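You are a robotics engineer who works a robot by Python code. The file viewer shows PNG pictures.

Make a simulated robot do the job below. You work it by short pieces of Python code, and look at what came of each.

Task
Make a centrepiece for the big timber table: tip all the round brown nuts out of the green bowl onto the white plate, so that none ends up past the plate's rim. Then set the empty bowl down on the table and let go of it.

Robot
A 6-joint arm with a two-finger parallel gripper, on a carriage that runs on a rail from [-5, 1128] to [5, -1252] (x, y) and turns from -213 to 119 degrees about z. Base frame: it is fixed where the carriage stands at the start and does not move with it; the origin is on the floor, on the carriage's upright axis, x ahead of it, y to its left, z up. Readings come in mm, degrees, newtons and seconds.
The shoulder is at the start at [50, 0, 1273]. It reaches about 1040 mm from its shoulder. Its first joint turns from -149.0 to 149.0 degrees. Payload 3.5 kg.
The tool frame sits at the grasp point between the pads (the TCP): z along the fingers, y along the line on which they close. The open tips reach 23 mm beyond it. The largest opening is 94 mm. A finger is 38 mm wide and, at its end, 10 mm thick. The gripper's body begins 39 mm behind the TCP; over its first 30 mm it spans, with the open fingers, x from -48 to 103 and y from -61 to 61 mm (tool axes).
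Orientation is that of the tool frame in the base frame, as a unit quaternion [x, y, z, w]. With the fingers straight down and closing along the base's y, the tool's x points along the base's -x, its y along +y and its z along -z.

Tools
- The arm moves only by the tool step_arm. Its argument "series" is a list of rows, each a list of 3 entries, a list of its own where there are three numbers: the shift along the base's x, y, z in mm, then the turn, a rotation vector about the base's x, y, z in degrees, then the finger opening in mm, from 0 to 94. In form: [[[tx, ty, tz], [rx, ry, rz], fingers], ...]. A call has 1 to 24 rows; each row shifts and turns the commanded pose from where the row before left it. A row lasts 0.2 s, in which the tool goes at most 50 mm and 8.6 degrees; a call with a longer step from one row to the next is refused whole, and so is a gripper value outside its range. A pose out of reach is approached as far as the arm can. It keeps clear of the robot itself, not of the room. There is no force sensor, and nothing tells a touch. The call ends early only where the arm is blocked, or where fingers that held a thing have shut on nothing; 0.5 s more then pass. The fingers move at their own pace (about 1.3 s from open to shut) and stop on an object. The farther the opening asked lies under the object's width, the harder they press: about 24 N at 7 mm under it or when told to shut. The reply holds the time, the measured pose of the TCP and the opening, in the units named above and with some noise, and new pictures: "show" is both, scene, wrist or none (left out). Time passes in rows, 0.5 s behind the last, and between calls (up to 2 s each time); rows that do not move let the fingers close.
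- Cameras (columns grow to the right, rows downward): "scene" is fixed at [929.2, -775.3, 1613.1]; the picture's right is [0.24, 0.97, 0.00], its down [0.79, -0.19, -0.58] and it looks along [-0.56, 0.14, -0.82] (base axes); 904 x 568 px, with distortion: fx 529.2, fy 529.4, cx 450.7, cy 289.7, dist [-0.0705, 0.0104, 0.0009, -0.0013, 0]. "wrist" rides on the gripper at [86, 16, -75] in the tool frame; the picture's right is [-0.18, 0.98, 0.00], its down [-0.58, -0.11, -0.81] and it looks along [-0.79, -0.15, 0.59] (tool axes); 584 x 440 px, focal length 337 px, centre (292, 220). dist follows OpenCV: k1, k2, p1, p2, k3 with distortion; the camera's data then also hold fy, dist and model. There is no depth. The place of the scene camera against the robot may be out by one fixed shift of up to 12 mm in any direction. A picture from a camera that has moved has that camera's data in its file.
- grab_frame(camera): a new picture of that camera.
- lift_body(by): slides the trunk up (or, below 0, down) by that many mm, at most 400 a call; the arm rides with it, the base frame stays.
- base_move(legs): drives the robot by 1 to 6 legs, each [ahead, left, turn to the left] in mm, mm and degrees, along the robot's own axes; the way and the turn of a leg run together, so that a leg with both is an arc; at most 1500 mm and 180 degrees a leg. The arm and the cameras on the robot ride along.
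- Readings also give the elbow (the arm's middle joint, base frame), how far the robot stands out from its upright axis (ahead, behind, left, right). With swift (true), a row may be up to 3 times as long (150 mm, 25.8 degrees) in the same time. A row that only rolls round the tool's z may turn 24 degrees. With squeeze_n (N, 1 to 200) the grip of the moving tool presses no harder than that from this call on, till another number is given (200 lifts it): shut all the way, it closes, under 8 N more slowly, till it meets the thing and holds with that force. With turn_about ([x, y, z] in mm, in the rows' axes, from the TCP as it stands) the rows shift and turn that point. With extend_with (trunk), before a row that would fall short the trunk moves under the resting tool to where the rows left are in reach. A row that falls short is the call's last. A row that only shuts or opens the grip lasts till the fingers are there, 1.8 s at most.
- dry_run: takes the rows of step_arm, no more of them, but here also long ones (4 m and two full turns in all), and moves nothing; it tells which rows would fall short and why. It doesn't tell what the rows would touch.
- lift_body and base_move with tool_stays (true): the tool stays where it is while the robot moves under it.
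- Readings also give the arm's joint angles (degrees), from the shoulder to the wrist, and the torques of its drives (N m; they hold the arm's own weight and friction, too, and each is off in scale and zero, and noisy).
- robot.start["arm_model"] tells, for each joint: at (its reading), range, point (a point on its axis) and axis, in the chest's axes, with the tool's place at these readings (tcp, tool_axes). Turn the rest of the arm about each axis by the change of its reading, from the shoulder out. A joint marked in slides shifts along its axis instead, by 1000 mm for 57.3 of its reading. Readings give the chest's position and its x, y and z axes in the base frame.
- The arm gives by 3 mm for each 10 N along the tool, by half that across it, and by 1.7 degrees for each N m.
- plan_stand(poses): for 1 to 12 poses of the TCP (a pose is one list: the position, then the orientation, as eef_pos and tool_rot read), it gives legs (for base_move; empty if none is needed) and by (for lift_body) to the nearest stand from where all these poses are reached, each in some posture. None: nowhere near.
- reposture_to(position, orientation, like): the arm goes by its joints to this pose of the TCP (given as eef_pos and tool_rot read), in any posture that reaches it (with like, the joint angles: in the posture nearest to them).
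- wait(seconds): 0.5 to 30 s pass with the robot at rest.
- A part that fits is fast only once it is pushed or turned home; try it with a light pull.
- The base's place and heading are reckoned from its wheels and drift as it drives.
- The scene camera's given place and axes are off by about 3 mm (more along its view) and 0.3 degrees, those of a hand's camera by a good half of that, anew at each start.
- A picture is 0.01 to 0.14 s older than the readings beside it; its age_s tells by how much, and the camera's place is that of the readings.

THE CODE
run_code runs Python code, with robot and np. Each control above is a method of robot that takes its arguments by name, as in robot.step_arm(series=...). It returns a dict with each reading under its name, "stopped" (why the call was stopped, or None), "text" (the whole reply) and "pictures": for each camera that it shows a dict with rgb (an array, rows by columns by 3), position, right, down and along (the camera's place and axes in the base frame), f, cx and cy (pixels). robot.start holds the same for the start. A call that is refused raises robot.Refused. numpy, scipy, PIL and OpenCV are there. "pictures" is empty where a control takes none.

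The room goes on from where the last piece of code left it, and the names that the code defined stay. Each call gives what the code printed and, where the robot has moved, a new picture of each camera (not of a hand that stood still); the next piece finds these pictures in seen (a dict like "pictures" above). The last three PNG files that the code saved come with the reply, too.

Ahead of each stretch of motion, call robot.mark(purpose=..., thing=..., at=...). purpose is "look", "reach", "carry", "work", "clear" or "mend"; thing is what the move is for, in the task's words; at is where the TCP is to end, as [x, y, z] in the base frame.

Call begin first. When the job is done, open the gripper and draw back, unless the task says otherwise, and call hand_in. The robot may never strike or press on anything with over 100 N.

Request:
begin()

```text
The code runs in /workdir/runs/start0.
time: 0.0
eef_pos: [135.7, -560.6, 1101.4]
tool_rot: [0.0, 1.0, -0.001, 0.001]
finger_gap: 94.0
joint angles: [81.3, 0.0, 4.8, 4.8, 0.0, -89.9, -81.3]
joint torques: [0.06, -0.1, -0.09, -0.36, -0.03, -0.03, 0.0]
elbow: [122.4, -460.6, 1271.7]
trunk travel left (down, up): [-798.0, 172.0]
robot x, y, heading: [-3.3, 0.3, 0.3]
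stands out: [218.0, 218.0, 1339.0, 1462.0]
chest position: [-0.3, 0.4, 1273.5]
chest axes: [[1.0, 0.0, 0.0], [0.0, 1.0, 0.0], [0.0, 0.0, 1.0]]
at 0 s; pictures: scene, wrist
```

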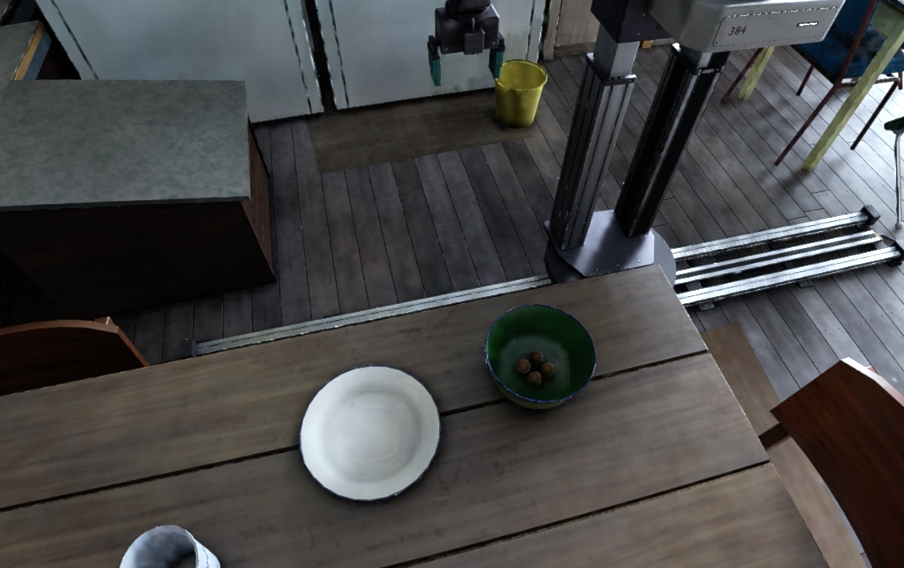

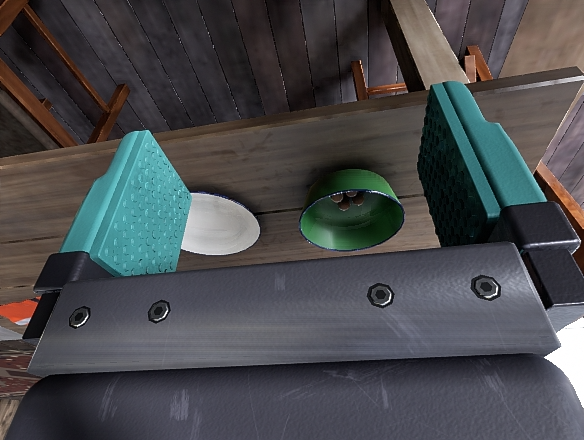

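```python
import pprint, cv2
from PIL import Image
st=robot.start
for k,v in st.items():
    if k!='pictures': print(k, pprint.pformat(v,width=160))
for k,p in st['pictures'].items():
    print(k,{a:(b if a!='rgb' else b.shape) for a,b in p.items()})
s=st['pictures']['scene']['rgb']
Image.fromarray(s[280:520,280:620]).resize((1360,960),Image.BICUBIC).save('a.png')
w=st['pictures']['wrist']['rgb']
Image.fromarray(w[140:280,170:430]).resize((1300,700),Image.BICUBIC).save('b.png')
```

```text
stopped None
text ('time: 0.0\n'
 'eef_pos: [135.7, -560.6, 1101.4]\n'
 'tool_rot: [0.0, 1.0, -0.001, 0.001]\n'
 'finger_gap: 94.0\n'
 'joint angles: [81.3, 0.0, 4.8, 4.8, 0.0, -89.9, -81.3]\n'
 'joint torques: [0.06, -0.1, -0.09, -0.36, -0.03, -0.03, 0.0]\n'
 'elbow: [122.4, -460.6, 1271.7]\n'
 'trunk travel left (down, up): [-798.0, 172.0]\n'
 'robot x, y, heading: [-3.3, 0.3, 0.3]\n'
 'stands out: [218.0, 218.0, 1339.0, 1462.0]\n'
 'chest position: [-0.3, 0.4, 1273.5]\n'
 'chest axes: [[1.0, 0.0, 0.0], [0.0, 1.0, 0.0], [0.0, 0.0, 1.0]]')
time 0.0
eef_pos [135.7, -560.6, 1101.4]
tool_rot [0.0, 1.0, -0.001, 0.001]
finger_gap 94.0
joint angles [81.3, 0.0, 4.8, 4.8, 0.0, -89.9, -81.3]
joint torques [0.06, -0.1, -0.09, -0.36, -0.03, -0.03, 0.0]
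elbow [122.4, -460.6, 1271.7]
trunk travel left (down, up) [-798.0, 172.0]
robot x, y, heading [-3.3, 0.3, 0.3]
stands out [218.0, 218.0, 1339.0, 1462.0]
chest position [-0.3, 0.4, 1273.5]
chest axes [[1.0, 0.0, 0.0], [0.0, 1.0, 0.0], [0.0, 0.0, 1.0]]
arm_model {'at': [81.27, 0.0, 4.78, 4.78, 0.04, -89.89, -81.31],
 'axis': [[0.0, 0.0, -1.0],
          [0.0, 0.0, 0.0],
          [0.1517, -0.9884, 0.0],
          [0.1517, -0.9884, 0.0],
          [0.1517, -0.9884, 0.0],
          [-0.9884, -0.1517, -0.0008],
          [0.0011, -0.0018, -1.0]],
 'point': [[50.0, 0.0, -110.0],
           [50.0, 0.0, 0.0],
           [105.1, -359.2, 0.0],
           [120.8, -461.3, 0.0],
           [120.8, -461.3, 0.0],
           [136.0, -560.2, 0.0],
           [136.0, -560.3, -65.0]],
 'range': [[-147.0, 147.0], [0.0, 0.0], [0.0, 14.0], [0.0, 14.0], [-164.0, 164.0], [-115.0, 115.0], [-172.0, 172.0]],
 'slides': [False, False, True, True, False, False, False],
 'tcp': [136.2, -560.5, -172.0],
 'tool_axes': [[-1.0, -0.0006, -0.0011], [-0.0006, 1.0, -0.0018], [0.0011, -0.0018, -1.0]]}
scene {'position': array([ 929.2, -775.3, 1613.1]), 'right': array([0.2362, 0.9717, 0.    ]), 'down': array([ 0.7937, -0.1929, -0.577 ]), 'along': array([-0.5606,  0.1363, -0.8168]), 'f': 529.2, 'cx': 450.7, 'cy': 289.7, 'fy': 529.4, 'dist': array([-0.0705,  0.0104,  0.0009, -0.0013,  0.    ]), 'model': 'radial', 'age_s': 0.086, 'rgb': (568, 904, 3)}
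wrist {'position': array([  50.5, -544.4, 1174.9]), 'right': array([ 0.1823,  0.9832, -0.001 ]), 'down': array([ 0.5804, -0.1067,  0.8073]), 'along': array([ 0.7936, -0.1478, -0.5901]), 'f': 336.6, 'cx': 292.0, 'cy': 220.0, 'age_s': 0.073, 'rgb': (440, 584, 3)}
at 0 s; pictures: a.png, b.png
```

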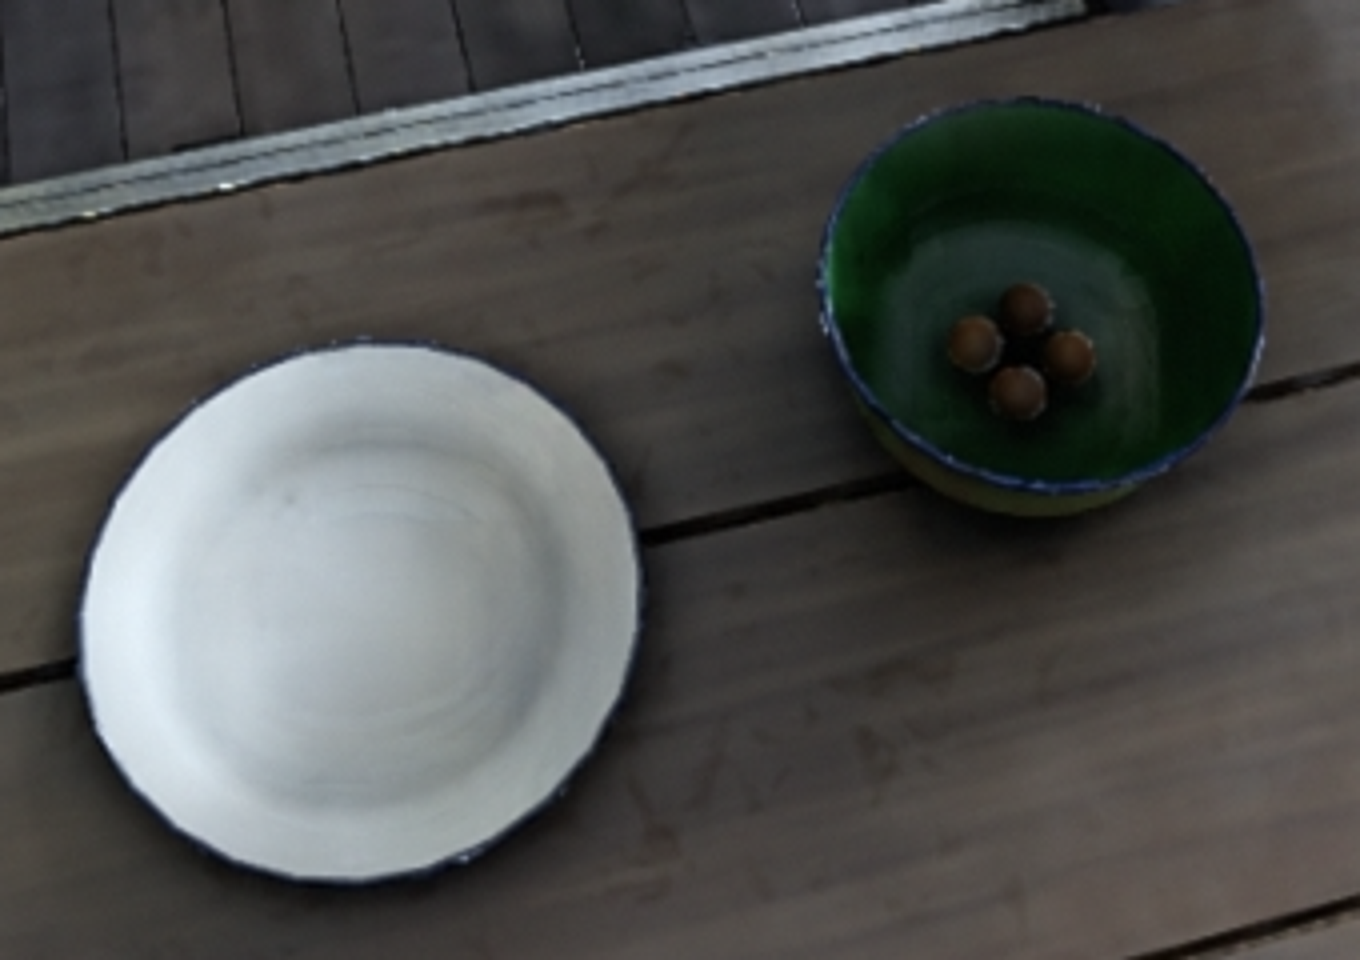

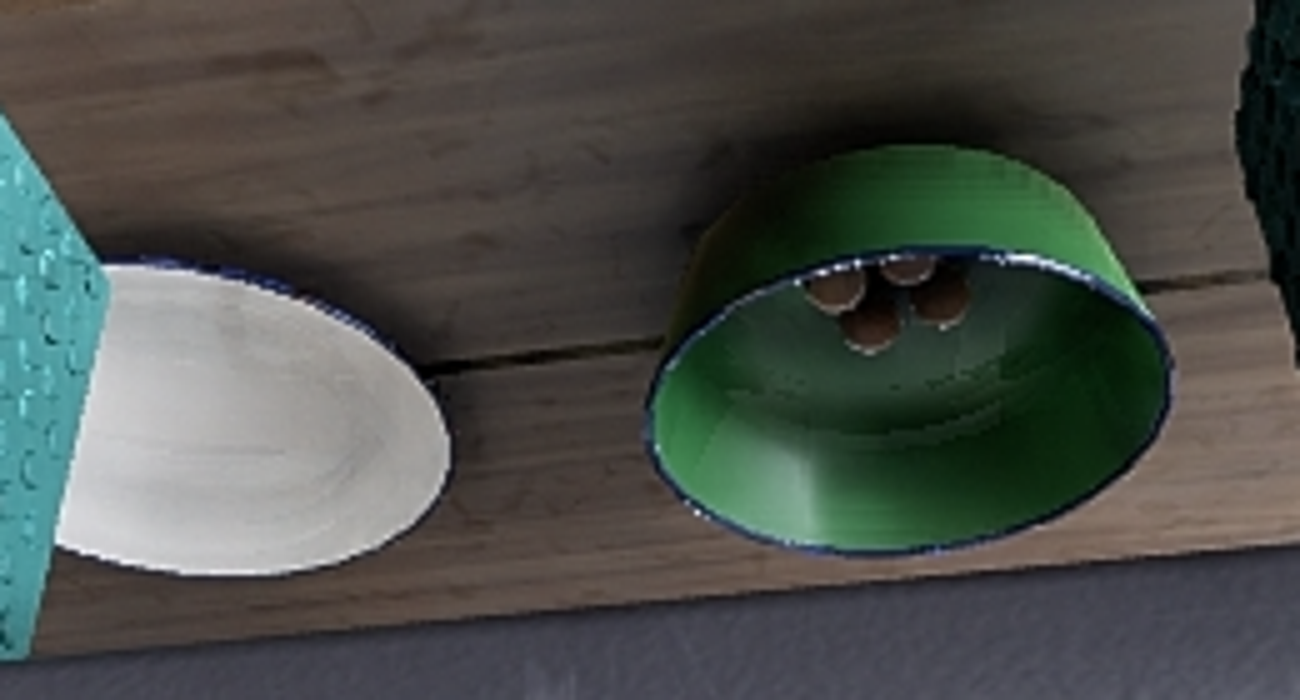

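```python
from scipy.spatial.transform import Rotation as Rot
from scipy.optimize import least_squares
from scipy.ndimage import map_coordinates, gaussian_filter
def camR(p): 
    M=np.array([p['right'],p['down'],p['along']],float)
    u,_,vt=np.linalg.svd(M); return u@vt
def camK(p): return np.array([[p['f'],0,p['cx']],[0,p.get('fy',p['f']),p['cy']],[0,0,1.]])
def camD(p): return np.array(p.get('dist',np.zeros(5)),float)
def proj(p,P):
    P=np.atleast_2d(np.array(P,float)); Q=(P-p['position'])@camR(p).T
    return cv2.projectPoints(Q,np.zeros(3),np.zeros(3),camK(p),camD(p))[0][:,0]
def ray(p,uv):
    uv=np.atleast_2d(np.array(uv,float))
    n=cv2.undistortPoints(uv[:,None],camK(p),camD(p))[:,0]
    d=np.c_[n,np.ones(len(n))]@camR(p); return d/np.linalg.norm(d,axis=1)[:,None]
def onz(p,uv,z):
    d=ray(p,uv); return p['position']+d*((z-p['position'][2])/d[:,2])[:,None]
def tri(obs):
    A=np.zeros((3,3));b=np.zeros(3)
    for p,uv in obs:
        d=ray(p,uv)[0];M=np.eye(3)-np.outer(d,d);A+=M;b+=M@p['position']
    X=np.linalg.solve(A,b)
    return X,[np.round(proj(p,X)[0]-uv,1) for p,uv in obs]
def avgframe(cam,n=6):
    fs=[robot.grab_frame(camera=cam)['pictures'][cam] for i in range(n)]
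    p=dict(fs[0]); p['rgb']=np.mean([f['rgb'].astype(float) for f in fs],0).round().astype(np.uint8)
    for k in ['position','right','down','along']: p[k]=np.mean([f[k] for f in fs],0)
    return p
S0=avgframe('scene');W0=avgframe('wrist')
print({k:W0[k] for k in ['position','right','down','along']})
a2s=lambda L:(np.array(L,float)+.5)/4-.5+[280,280]
b2w=lambda L:(np.array(L,float)+.5)/5-.5+[170,140]
bs=a2s([[822,290],[840,200],[920,120],[1020,100],[1100,110],[1200,170],[1262,300],[1240,395],[1165,468],[1060,488],[950,462],[870,402]])
bw=b2w([[650,420],[700,335],[820,272],[950,250],[1060,272],[1140,318],[1170,385],[1130,462],[1040,520],[900,553],[780,545],[690,508]])
ps=a2s([[80,640],[115,500],[200,400],[370,340],[500,368],[600,455],[645,590],[620,710],[560,797],[465,860],[340,884],[200,848],[115,755]])
pw=b2w([[130,260],[230,272],[340,315],[420,380],[452,450],[420,520],[340,562],[240,577],[130,565],[70,545]])
def fitc(obs,x0):
    def res(x):
        return np.concatenate([np.linalg.norm(onz(p,uv,x[2])[:,:2]-x[:2],axis=1)-x[3] for p,uv in obs])
    r=least_squares(res,x0);return r.x,np.round(r.fun,1)
print(fitc([(S0,bs),(W0,bw)],[500,-500,800,90]))
print(fitc([(S0,ps),(W0,pw)],[500,-800,800,110]))
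for a,b in [([975,343],[835,285]),([1018,392],[870,322]),([1068,357],[940,297]),([1026,308],[908,258])]:
    print(tri([(S0,a2s(a)),(W0,b2w(b))]))
Image.fromarray(S0['rgb']).resize((1808,1136),Image.BICUBIC).save('a.png')
Image.fromarray(W0['rgb']).resize((1752,1320),Image.BICUBIC).save('b.png')
```

```text
{'position': array([  50.5, -544.4, 1174.9]), 'right': array([ 0.1823,  0.9832, -0.001 ]), 'down': array([ 0.5804, -0.1067,  0.8073]), 'along': array([ 0.7936, -0.1478, -0.5901])}
(array([ 547.32192685, -529.79862217,  828.60863056,   91.70852581]), array([-1.1, -0.8,  1.3,  0.8,  2.9,  3.5,  3.2,  2.7,  3. ,  0.5, -0.5,
       -0.6,  0.1, -0.7, -0.9,  0.5, -2.4, -2.6, -2.4, -3.7, -3.7, -1.9,
        0.3,  2.5]))
(array([ 590.70257345, -830.49290148,  767.43680023,  115.84750072]), array([ 0.5,  1. ,  2.6,  2.4,  0.9,  0.1,  1.6,  2.2,  2.6,  1.7,  0.4,
        0.8, -1. , -1.6, -1. , -2.4, -3.2, -1.4, -0.5, -0.2,  0.5, -1.2,
       -4.6]))
(array([ 539.99065962, -549.19144664,  768.44866946]), [array([-0.9,  0.1]), array([0.9, 0.1])])
(array([ 566.66065924, -537.70828446,  766.73052306]), [array([-0.9,  0.1]), array([0.8, 0.1])])
(array([ 555.97659496, -510.71099976,  767.0423222 ]), [array([-0.9,  0.2]), array([0.8, 0.1])])
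(array([ 529.05036186, -521.63779068,  768.88115779]), [array([-0.9,  0.2]), array([0.9, 0.1])])
at 0 s; pictures: a.png, b.png
```

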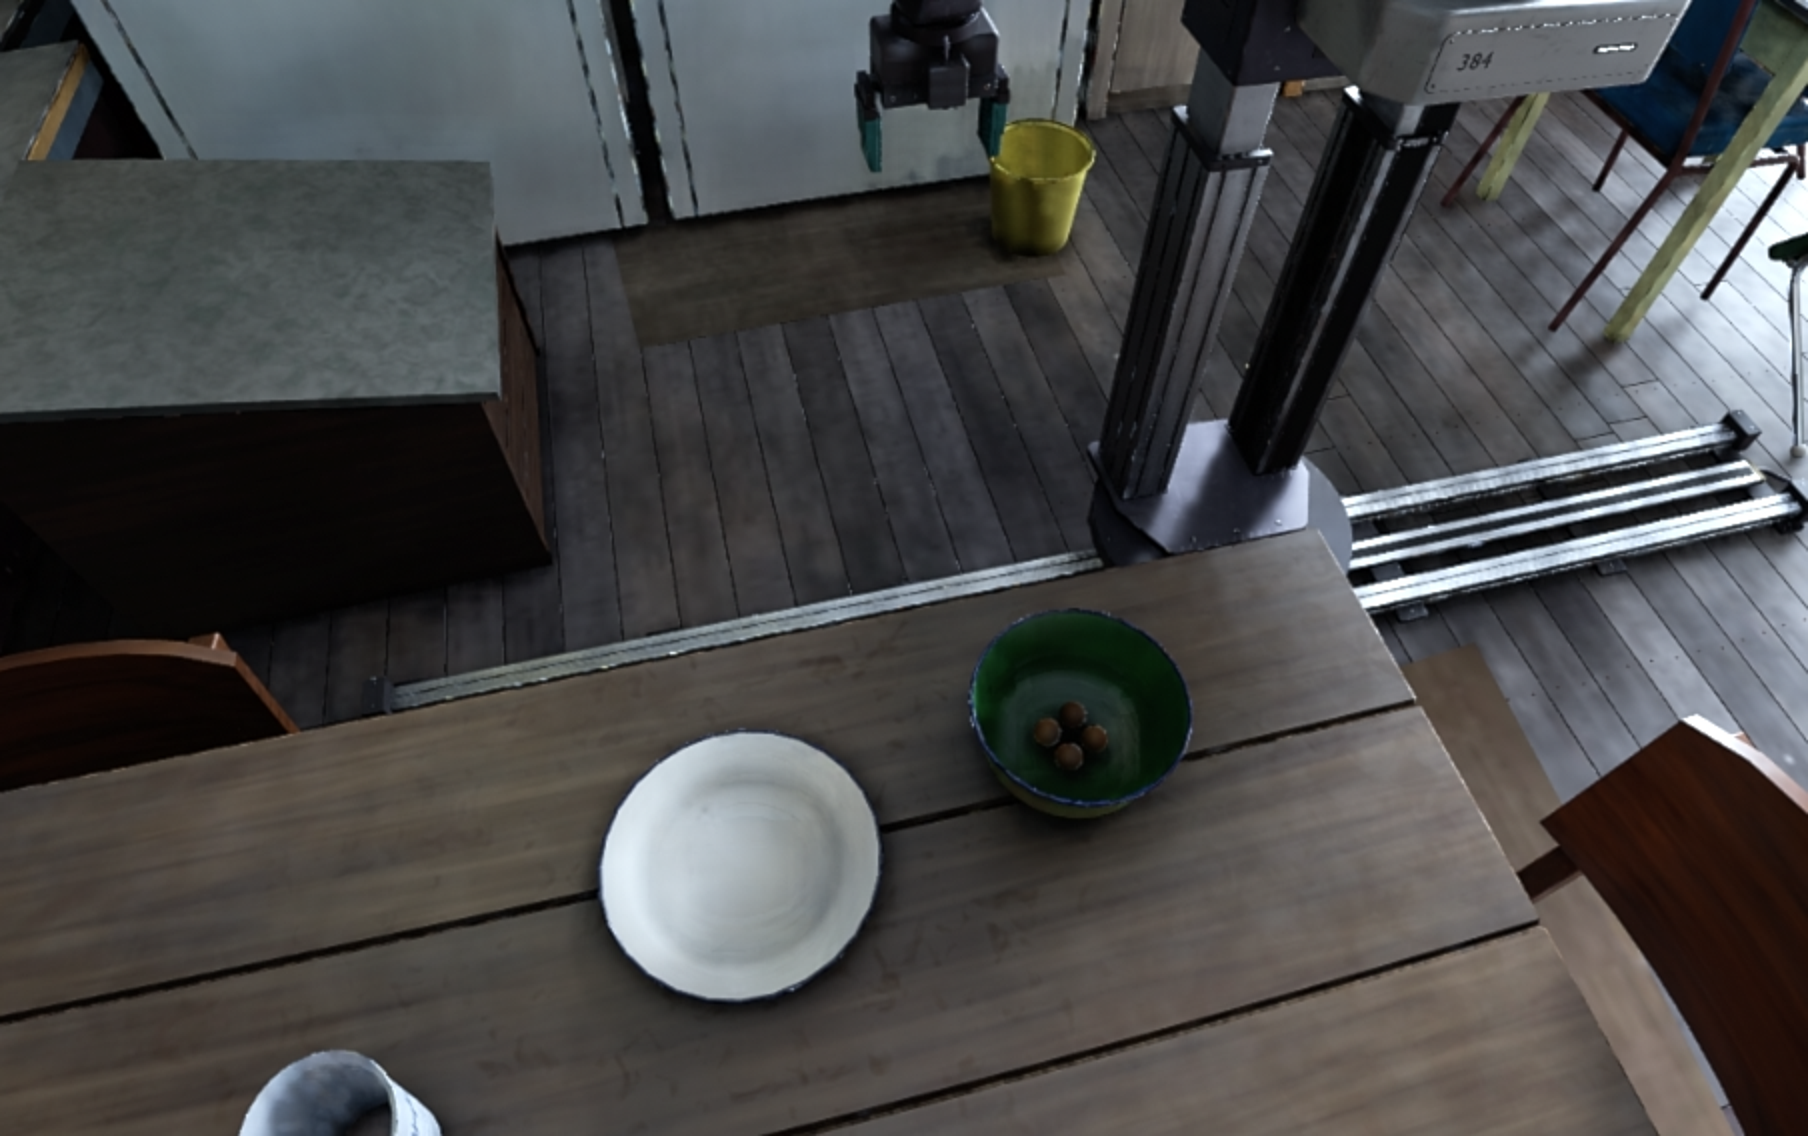

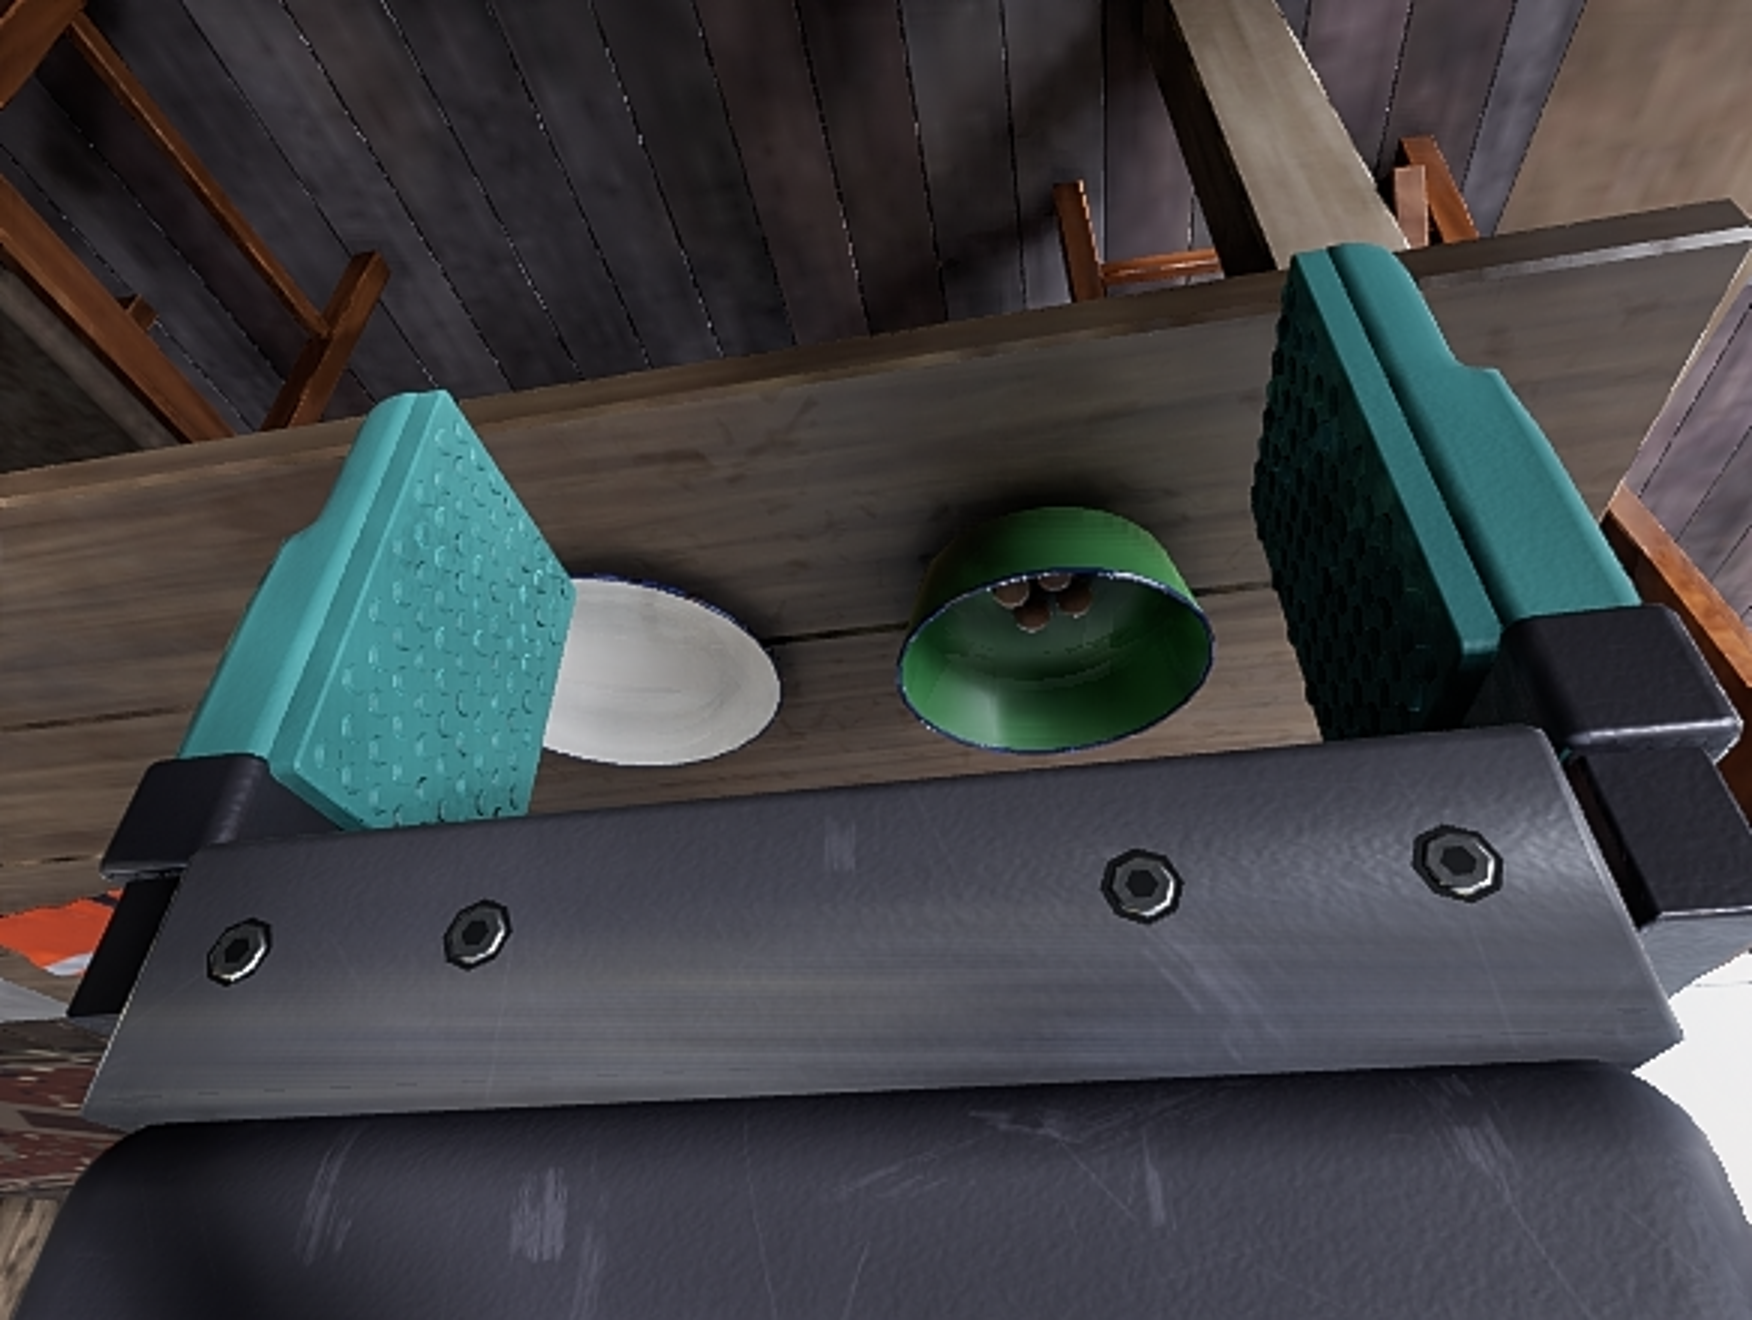

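```python
import matplotlib
```

```text
Traceback (most recent call last):
  File "code3", line 2, in <module>
    import matplotlib
ModuleNotFoundError: No module named 'matplotlib'
at 0 s; pictures: none, as the robot has not moved
```

```python
def crop(p,box,k,name,gamma=0.7,curves=()):
    x0,y0,x1,y1=box
    im=(255*(p['rgb'][y0:y1,x0:x1]/255.)**gamma).astype(np.uint8)
    im=cv2.resize(im,None,fx=k,fy=k,interpolation=cv2.INTER_CUBIC)
    for P,col in curves:
        P=np.atleast_2d(P); P=P[(P-p['position'])@p['along']>5]
        if len(P)==0: continue
        q=(proj(p,P)-[x0,y0]+.5)*k-.5
        for u in q:
            if np.all(np.abs(u)<5000): cv2.circle(im,(int(round(u[0])),int(round(u[1]))),1,col,-1)
    Image.fromarray(im).save(name)
def circ(c,r,n=120):
    t=np.linspace(0,2*np.pi,n,endpoint=False);return np.array(c)+r*np.c_[np.cos(t),np.sin(t),0*t]
def seg(a,b,n=20): return np.linspace(a,b,n)
def fingers(pos,q,gap):
    R=Rot.from_quat(q);L=[]
    for s in(-1,1):
        y=s*gap/2
        L+= [seg([-19,y,23],[19,y,23]),seg([-19,y,-25],[-19,y,23]),seg([19,y,-25],[19,y,23])]
    return R.apply(np.vstack(L))+pos
F=fingers(st['eef_pos'],st['tool_rot'],94)
crop(S0,(410,0,530,100),10,'a.png',curves=[(F,(255,0,0))])
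crop(W0,(285,155,420,265),10,'b.png')
crop(S0,(470,290,610,420),9,'c.png',gamma=.55)
```

```text
at 0 s; pictures: a.png, b.png, c.png
```

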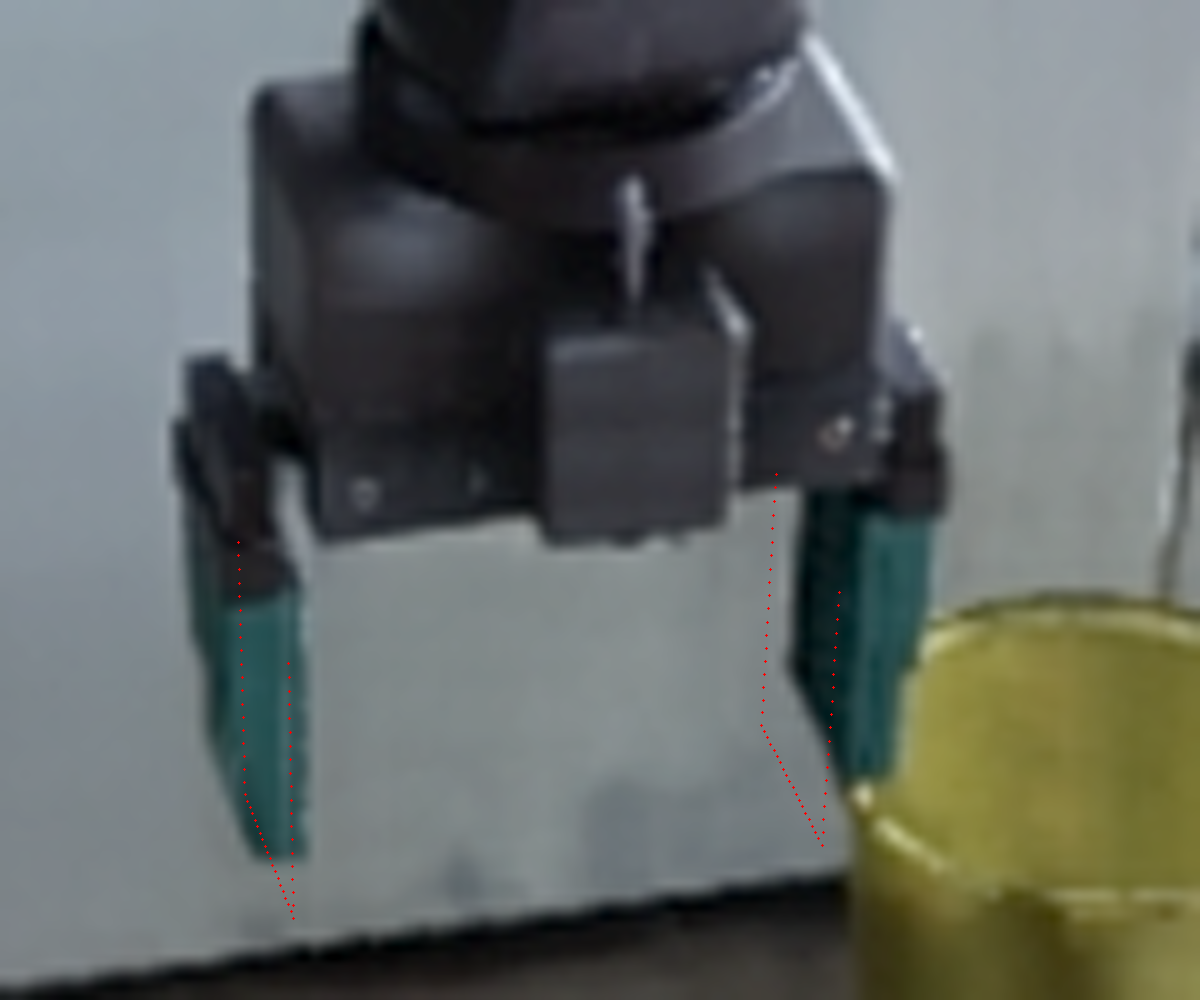

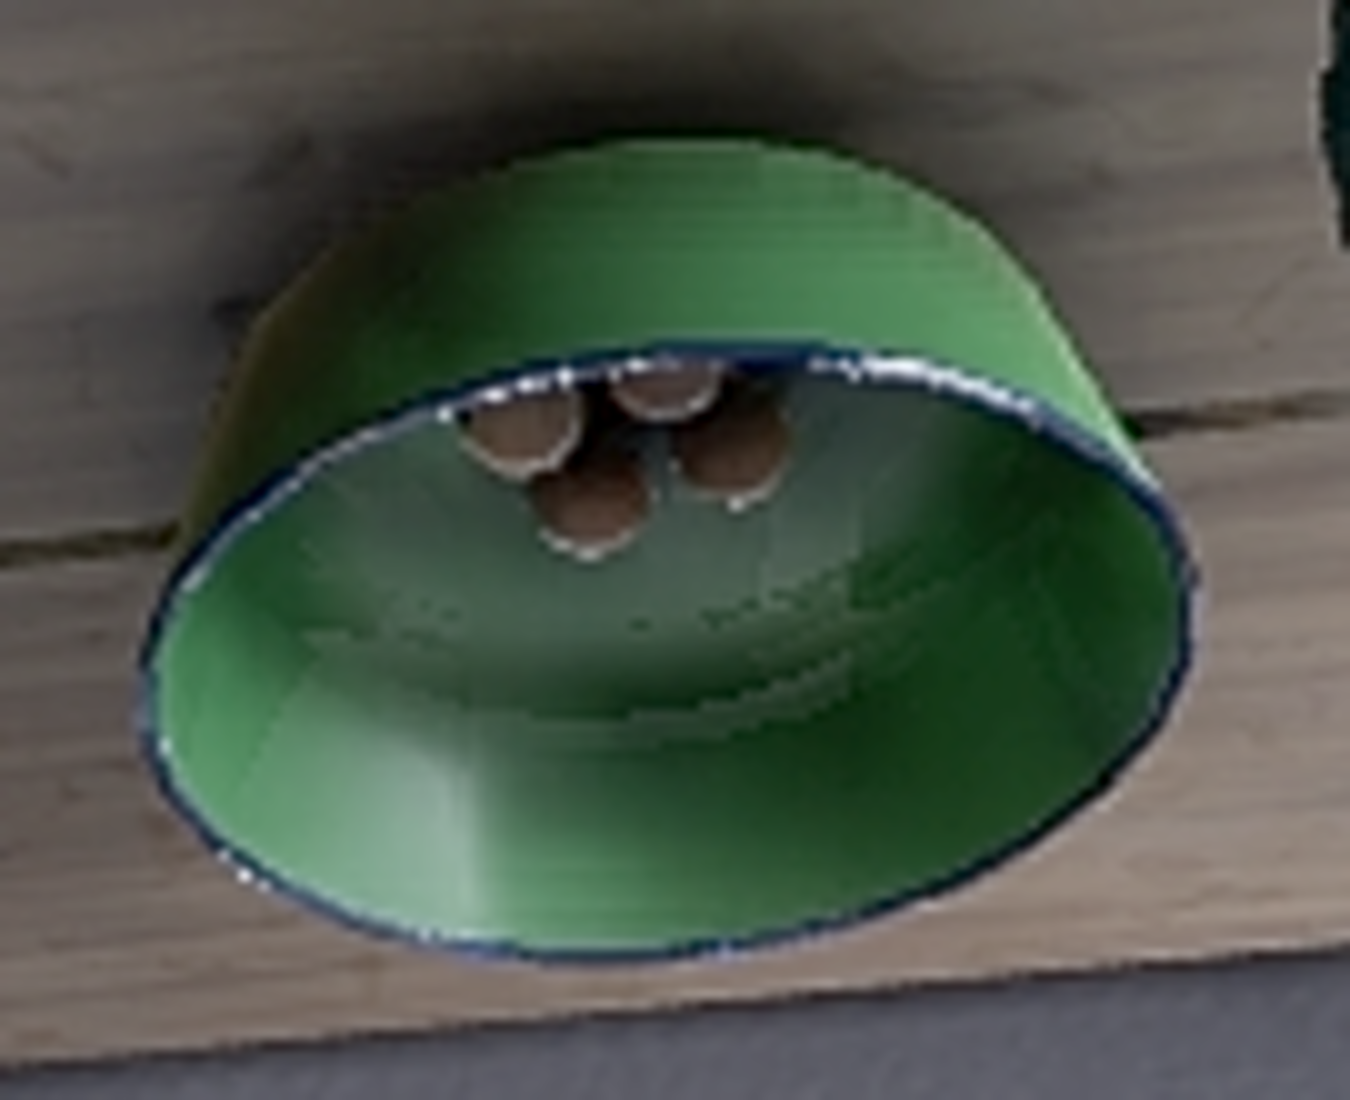

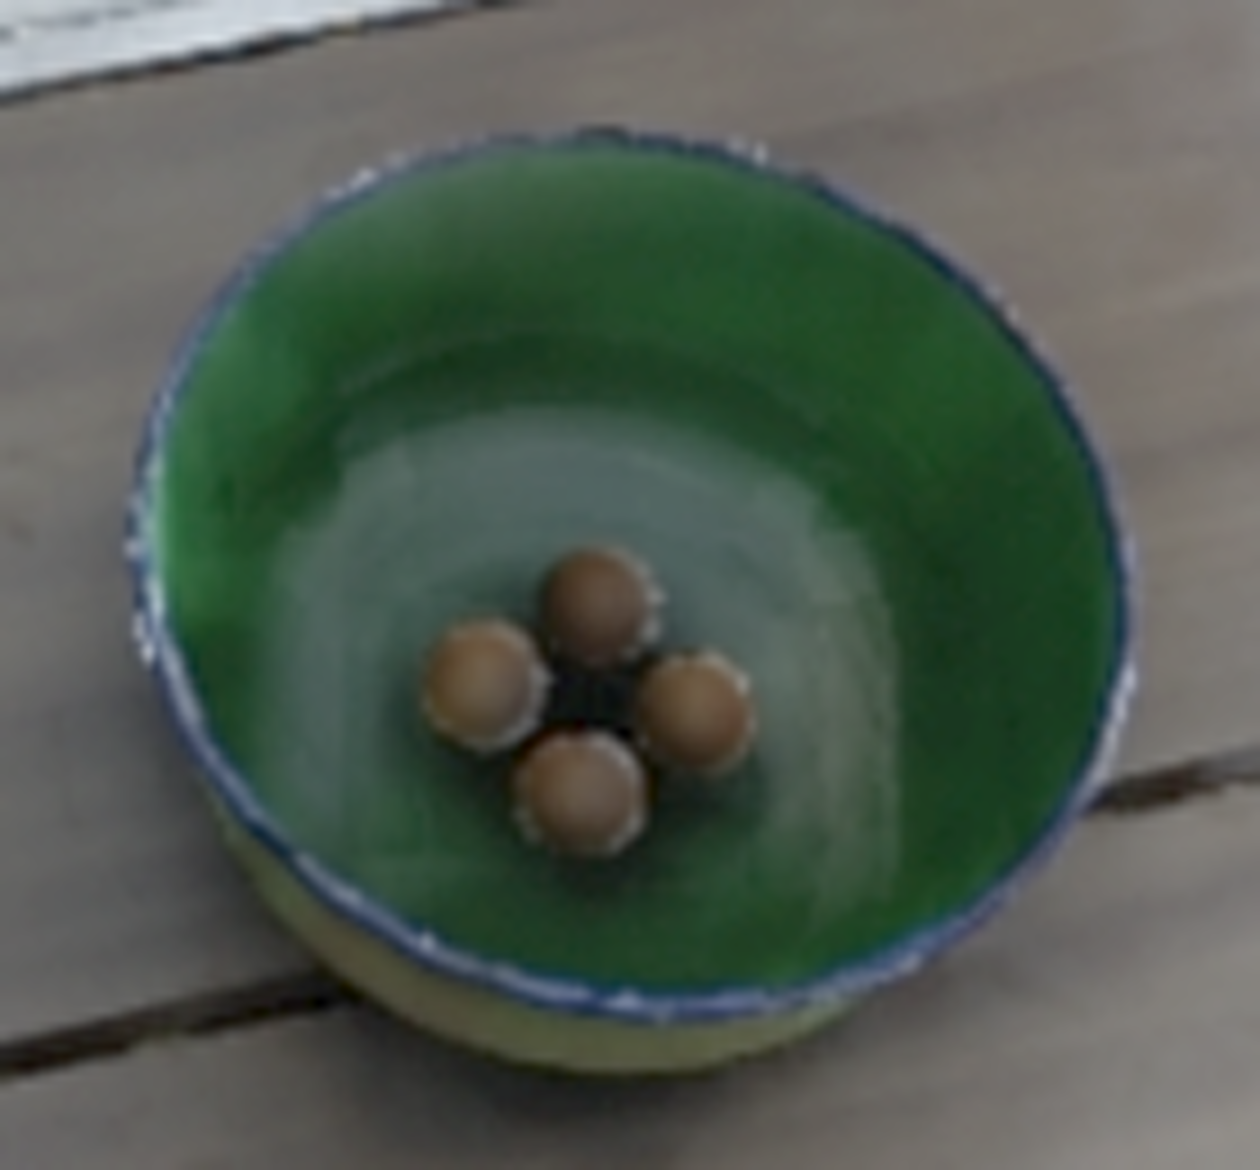

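```python
unc=lambda L,box,k:(np.array(L,float)+.5)/k-.5+box[:2]
bw=unc([[148,700],[180,580],[290,470],[440,405],[620,360],[750,353],[900,367],[1050,422],[1150,497],[1188,600],[1160,710],[1100,785],[1000,858],[850,922],[720,950],[580,960],[430,940],[300,897],[190,805]],(285,155),10)
bs=unc([[140,540],[165,400],[245,270],[360,185],[480,145],[600,137],[750,160],[900,230],[1010,330],[1090,450],[1128,600],[1110,740],[1040,860],[920,955],[790,1000],[660,1010],[520,985],[400,930],[280,845],[180,700]],(470,290),9)
ftip=unc([[308,858],[848,783],[788,668]],(410,0),10)
R0=Rot.from_quat(st['tool_rot'])
fP=R0.apply([[-19,-47,23],[-19,47,23],[19,47,23]])+st['eef_pos']
def adj(p,dp,dr):
    q=dict(p);q['position']=p['position']+dp;R=Rot.from_rotvec(np.radians(dr))
    for k in['right','down','along']:q[k]=R.apply(p[k])
    return q
def cres(p,uv,c):
    X=onz(p,uv,c[2]);v=X[:,:2]-c[:2];n=np.linalg.norm(v,axis=1);v/=n[:,None]
    Y=np.c_[c[:2]+c[3]*v,X[:,2]];T=np.c_[-v[:,1],v[:,0],0*n]
    a=proj(p,Y);t=proj(p,Y+T*.5)-a;t/=np.linalg.norm(t,axis=1)[:,None]
    e=uv-a;return e[:,0]*t[:,1]-e[:,1]*t[:,0]
def res(x):
    S=adj(S0,x[0:3],x[3:6]);W=adj(W0,x[6:9],x[9:12]);b=x[12:16];pl=x[16:20]
    return np.concatenate([cres(S,bs,b)/.4,cres(W,bw,b)/.4,cres(S,ps,pl)/.5,cres(W,pw,pl)/.5,(proj(S,fP)-ftip).ravel()/1.,x[0:3]/7,x[3:6]/.25,x[6:9]/1.5,x[9:12]/.2])
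r=least_squares(res,np.r_[np.zeros(12),547,-530,828,92,590,-830,767,116]);x=r.x
print(np.round(x,2),r.cost);print(np.round(np.sqrt(np.diag(np.linalg.inv(r.jac.T@r.jac))),2))
S=adj(S0,x[0:3],x[3:6]);W=adj(W0,x[6:9],x[9:12]);B=x[12:16];PL=x[16:20]
# table corner and seam end
print(tri([(S,unc([1318,531],(0,0),2)),(W,unc([1765,228],(0,0),3))]))
# profile envelope
silw=unc([[178,530],[210,420],[255,320],[340,240],[450,185],[560,150],[690,138],[820,150],[920,185],[990,230],[1040,290],[1090,375],[1130,440]],(285,155),10)
sils=unc([[215,810],[265,905],[330,975],[430,1035],[540,1068],[640,1075],[750,1058],[840,1018]],(470,290),9)
for dz in range(0,90,6):
    print(dz,np.round(np.linalg.norm(onz(W,silw,B[2]-dz)[:,:2]-B[:2],axis=1).min(),1),np.round(np.linalg.norm(onz(S,sils,B[2]-dz)[:,:2]-B[:2],axis=1).min(),1))
for a,b in [([485,684],[522,420]),([582,792],[592,500]),([696,710],[733,447]),([600,604],[665,362])]:
    print(tri([(S,unc(a,(470,290),9)),(W,unc(b,(285,155),10))]))
crop(W0,(0,0,584,440),2,'a.png',curves=[(F,(255,0,0))])
print(robot.dry_run(series=[[[360,100,-290],[0,0,30],50]])['text'])
```

```text
[-2.0000e-02 -7.8600e+00 -5.3900e+00  2.8000e-01 -3.3000e-01 -6.0000e-02
  7.0000e-02 -1.9000e-01 -2.5000e-01 -1.6000e-01 -2.0000e-02  1.3000e-01
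  5.5319e+02 -5.3158e+02  8.2338e+02  9.2140e+01  5.9725e+02 -8.3305e+02
  7.6443e+02  1.1605e+02] 22.99779408337514
[5.63 3.54 4.16 0.19 0.18 0.19 1.45 1.3  1.31 0.14 0.12 0.17 2.98 1.68
 2.33 0.59 3.39 2.56 2.81 0.81]
(array([ 378.71096201, -190.15494839,  736.34095372]), [array([ 0.3, -0.2]), array([-0.7, -0.1])])
0 97.4 97.1
6 94.4 95.1
12 92.0 93.1
18 89.5 91.2
24 87.5 89.3
30 86.2 87.5
36 85.5 85.8
42 84.1 84.1
48 81.9 82.4
54 80.3 80.9
60 78.0 79.4
66 72.3 77.3
72 66.6 74.7
78 60.4 72.1
84 54.3 69.5
(array([ 546.00494174, -550.90976596,  762.92456478]), [array([ 0.1, -0. ]), array([-0.1, -0. ])])
(array([ 572.75482876, -539.48270713,  762.74941425]), [array([ 0.2, -0. ]), array([-0.2, -0. ])])
(array([ 561.27597804, -511.92999263,  762.7345253 ]), [array([ 0.2, -0. ]), array([-0.2, -0. ])])
(array([ 534.41755108, -523.25602793,  762.67082082]), [array([-0.1,  0. ]), array([0.1, 0. ])])
would fall short: row 1 (row 1: the arm can't take that pose from this posture; short by 472.0 mm and 30.0 degrees; no clear posture reaches the last pose from here; with extend_with the robot looks for a place from which the rows are in reach)
at 0 s; pictures: scene, wrist, a.png
```

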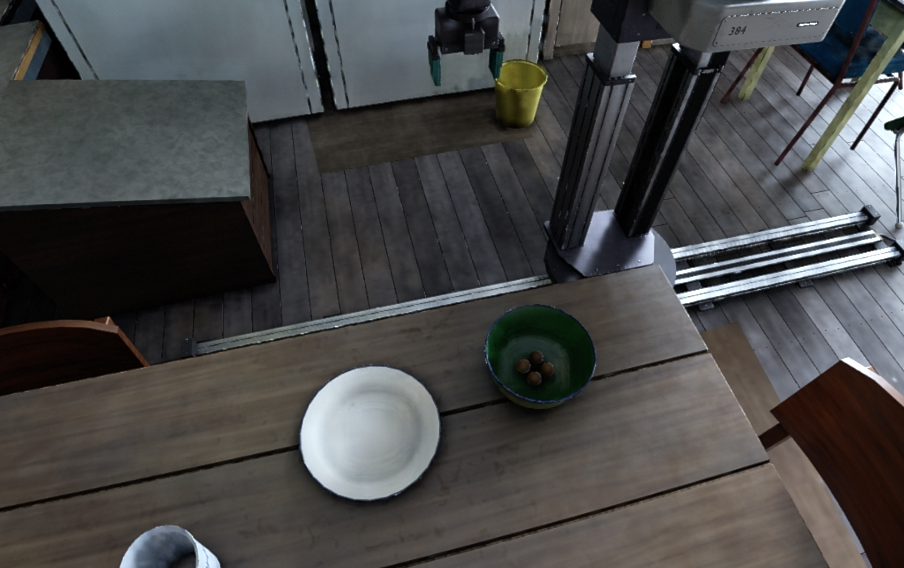

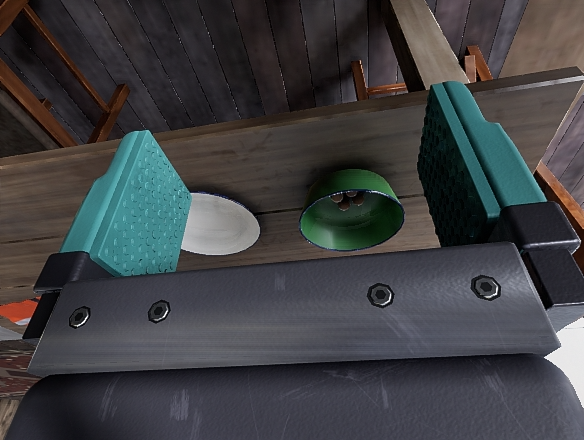

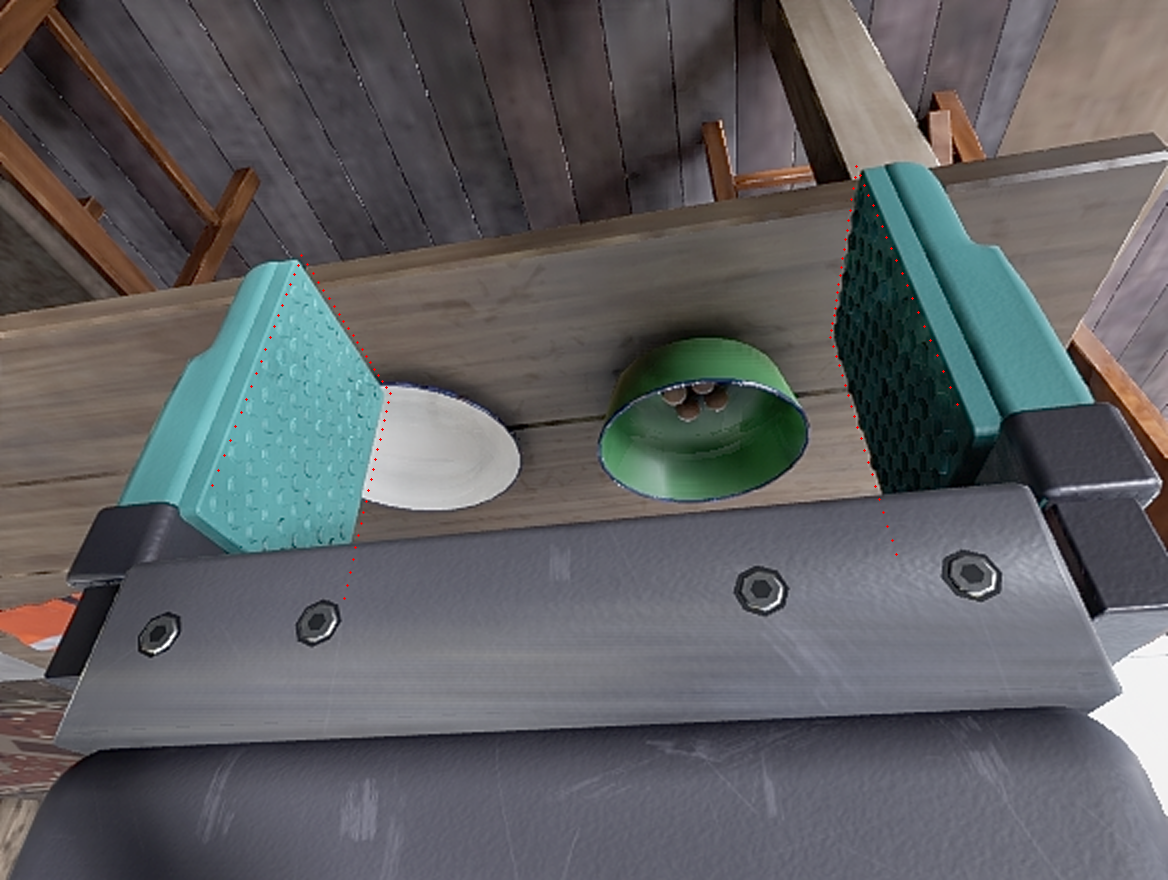

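```python
for rows in ([[[0,0,-10],[0,0,0],94]]*24,[[[0,0,10],[0,0,0],94]]*24,[[[36,10,0],[0,0,3],94]]*10,[[[24,6,-19],[0,0,2],94]]*15,[[[0,0,-2],[0,0,0],94]]*24,[[[0,0,0],[0,5,0],94]]*18,[[[0,0,-290],[0,0,0],94]]):
    r=robot.dry_run(series=rows);print(rows[0],len(rows),'->',r['text'][:700]);print()
print(r.keys())
print(robot.plan_stand(poses=[[497,-453,810,0,1,0,0]])['text'])
```

```text
[[0, 0, -10], [0, 0, 0], 94] 24 -> would fall short: row 1, 2, 3, 4, 5, 6, 7, 8, 9, 10, 11, 12, 13, 14, 15, 16, 17, 18, 19, 20, 21, 22, 23, 24 (row 1: the arm can't take that pose from this posture; short by 10.0 mm and 0.0 degrees; no clear posture reaches the last pose from here; with extend_with the robot looks for a place from which the rows are in reach)

[[0, 0, 10], [0, 0, 0], 94] 24 -> would fall short: row 1, 2, 3, 4, 5, 6, 7, 8, 9, 10, 11, 12, 13, 14, 15, 16, 17, 18, 19, 20, 21, 22, 23, 24 (row 1: the arm can't take that pose from this posture; short by 10.0 mm and 0.0 degrees; no clear posture reaches the last pose from here; with extend_with the robot looks for a place from which the rows are in reach)

[[36, 10, 0], [0, 0, 3], 94] 10 -> every row is in reach

[[24, 6, -19], [0, 0, 2], 94] 15 -> would fall short: row 1, 2, 3, 4, 5, 6, 7, 8, 9, 10, 11, 12, 13, 14, 15 (row 1: the arm can't take that pose from this posture; short by 30.0 mm and 2.0 degrees; no clear posture reaches the last pose from here; with extend_with the robot looks for a place from which the rows are in reach)

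[[0, 0, -2], [0, 0, 0], 94] 24 -> would fall short: row 2, 4, 6, 8, 10, 12, 14, 16, 18, 20, 22, 24 (row 2: the arm can't take that pose from this posture; short by 4.0 mm and 0.0 degrees; no clear posture reaches the last pose from here; with extend_with the robot looks for a place from which the rows are in reach)

[[0, 0, 0], [0, 5, 0], 94] 18 -> would fall short: row 3, 8, 9, 10, 11, 12, 13, 14, 15, 16, 17, 18 (row 3: the arm can't take that pose from this posture; short by 3.0 mm and 5.0 degrees; no clear posture reaches the last pose from here; with extend_with the robot looks for a place from which the rows are in reach)

[[0, 0, -290], [0, 0, 0], 94] 1 -> would fall short: row 1 (row 1: the arm can't take that pose from this posture; short by 290.0 mm and 0.0 degrees; no clear posture reaches the last pose from here; with extend_with the robot looks for a place from which the rows are in reach)

dict_keys(['stopped', 'text', 'would fall short', 'pictures'])
legs: None
by: None
at 0 s; pictures: scene, wrist
```

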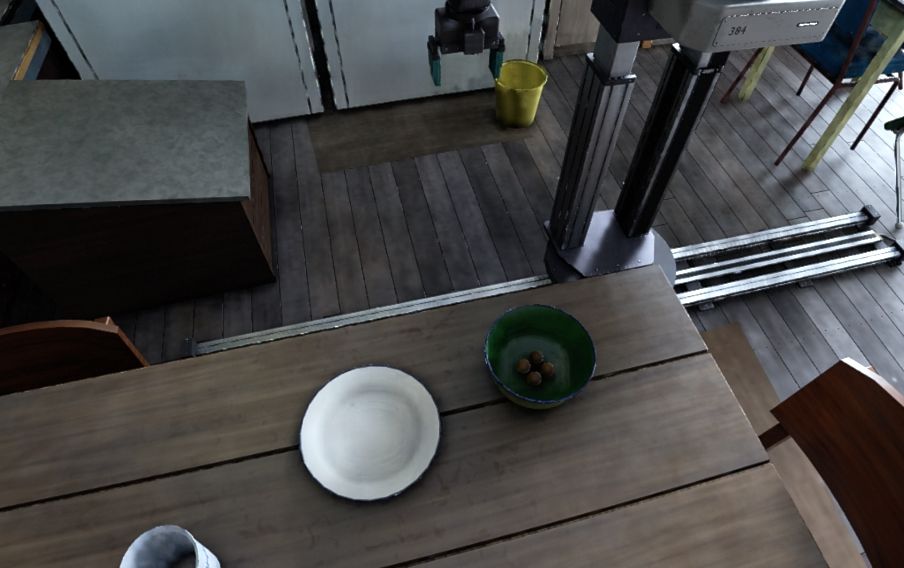

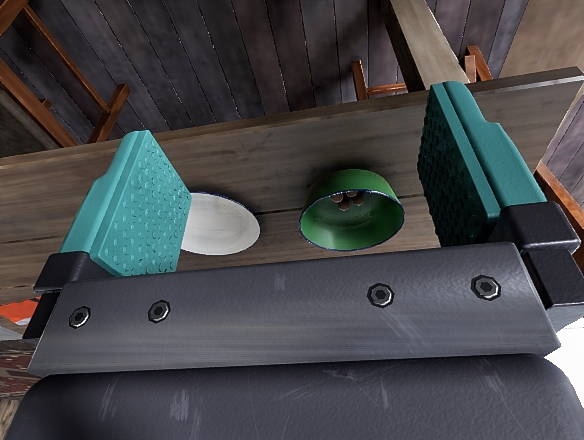

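```python
from scipy.spatial.transform import Slerp
Z=np.array([0,0,1.])
def az(a): return np.array([np.cos(np.radians(a)),np.sin(np.radians(a)),0])
def grasp_pose(B,a=125,lean=12.7,depth=14):
    e=az(a);l=np.radians(lean)
    tz=-np.sin(l)*e-np.cos(l)*Z;ty=np.cos(l)*e-np.sin(l)*Z;tx=np.cross(ty,tz)
    return B[:3]+B[3]*e+depth*tz,Rot.from_matrix(np.c_[tx,ty,tz])
cur=dict(p=np.array(st['eef_pos']),R=Rot.from_quat(st['tool_rot']))
def torows(poses,start=None):
    p,R=(cur['p'],cur['R']) if start is None else start;rows=[]
    for q,Q,g in poses:
        rows.append([[float(v) for v in q-p],[float(v) for v in np.degrees((Q*R.inv()).as_rotvec())],float(g)]);p,R=q,Q
    return rows
def show(r):
    for k in['stopped','time','eef_pos','tool_rot','finger_gap','joint angles','joint torques','chest position']:print(k,r.get(k))
def run(poses,**kw):
    global last
    for i in range(0,len(poses),24):
        ch=poses[i:i+24];last=robot.step_arm(series=torows(ch),**kw)
        if last['stopped']:
            cur.update(p=np.array(last['eef_pos']),R=Rot.from_quat(last['tool_rot']));print(last['text']);return last
        cur.update(p=ch[-1][0],R=ch[-1][1])
    show(last);print('err',np.round(np.array(last['eef_pos'])-cur['p'],1),np.round(np.degrees((Rot.from_quat(last['tool_rot'])*cur['R'].inv()).as_rotvec()),2))
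    return last
def ease(n):
    t=np.arange(1,n+1)/n;return t*t*(3-2*t)
def line(p1,R1,n,g0,g1):
    sl=Slerp([0,1],Rot.concatenate([cur['R'],R1]))
    return [(cur['p']+(p1-cur['p'])*s,sl(s),g0+(g1-g0)*s) for s in ease(n)]
Gp,GR=grasp_pose(B);print(Gp,GR.as_matrix())
Rmid=Slerp([0,1],Rot.concatenate([cur['R'],GR]))(0.68)
pmid=np.array([385,-483,965.])
robot.mark(purpose='reach',thing='green bowl',at=[float(v) for v in Gp])
r=run(line(pmid,Rmid,10,94,50))
print(r['text'])
```

```text
[ 502.10606701 -458.6246081   809.72226426] [[-8.19152044e-01 -5.59543627e-01  1.26098602e-01]
 [-5.73576436e-01  7.99111116e-01 -1.80087468e-01]
 [-1.38777878e-17 -2.19846204e-01 -9.75534544e-01]]
stopped None
time 0.8
eef_pos [138.0, -560.1, 1100.3]
tool_rot [0.0, 1.0, -0.001, 0.0]
finger_gap 94.0
joint angles [81.0, 0.0, 4.8, 4.8, 0.0, -89.9, -81.1]
joint torques [0.2, -0.11, -0.2, -0.06, 0.01, -0.03, -0.03]
chest position [-0.3, 0.4, 1273.5]
err [-247.   -77.1  135.3] [  8.29   2.65 -23.7 ]
time: 0.8
eef_pos: [138.0, -560.1, 1100.3]
tool_rot: [0.0, 1.0, -0.001, 0.0]
finger_gap: 94.0
joint angles: [81.0, 0.0, 4.8, 4.8, 0.0, -89.9, -81.1]
joint torques: [0.2, -0.11, -0.2, -0.06, 0.01, -0.03, -0.03]
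elbow: [123.4, -459.9, 1274.2]
out of reach, approached as far as the arm can: row 1 (row 1: the arm can't take that pose from this posture; short by 6.0 mm and 0.0 degrees)
joints allow a turn about the tool's z of: [250.0, -90.0]
trunk travel left (down, up): [-798.0, 172.0]
robot x, y, heading: [-3.3, 0.3, 0.3]
stands out: [218.0, 218.0, 1339.0, 1462.0]
chest position: [-0.3, 0.4, 1273.5]
chest axes: [[1.0, 0.0, 0.0], [0.0, 1.0, 0.0], [0.0, 0.0, 1.0]]
at 1 s; pictures: scene, wrist
```

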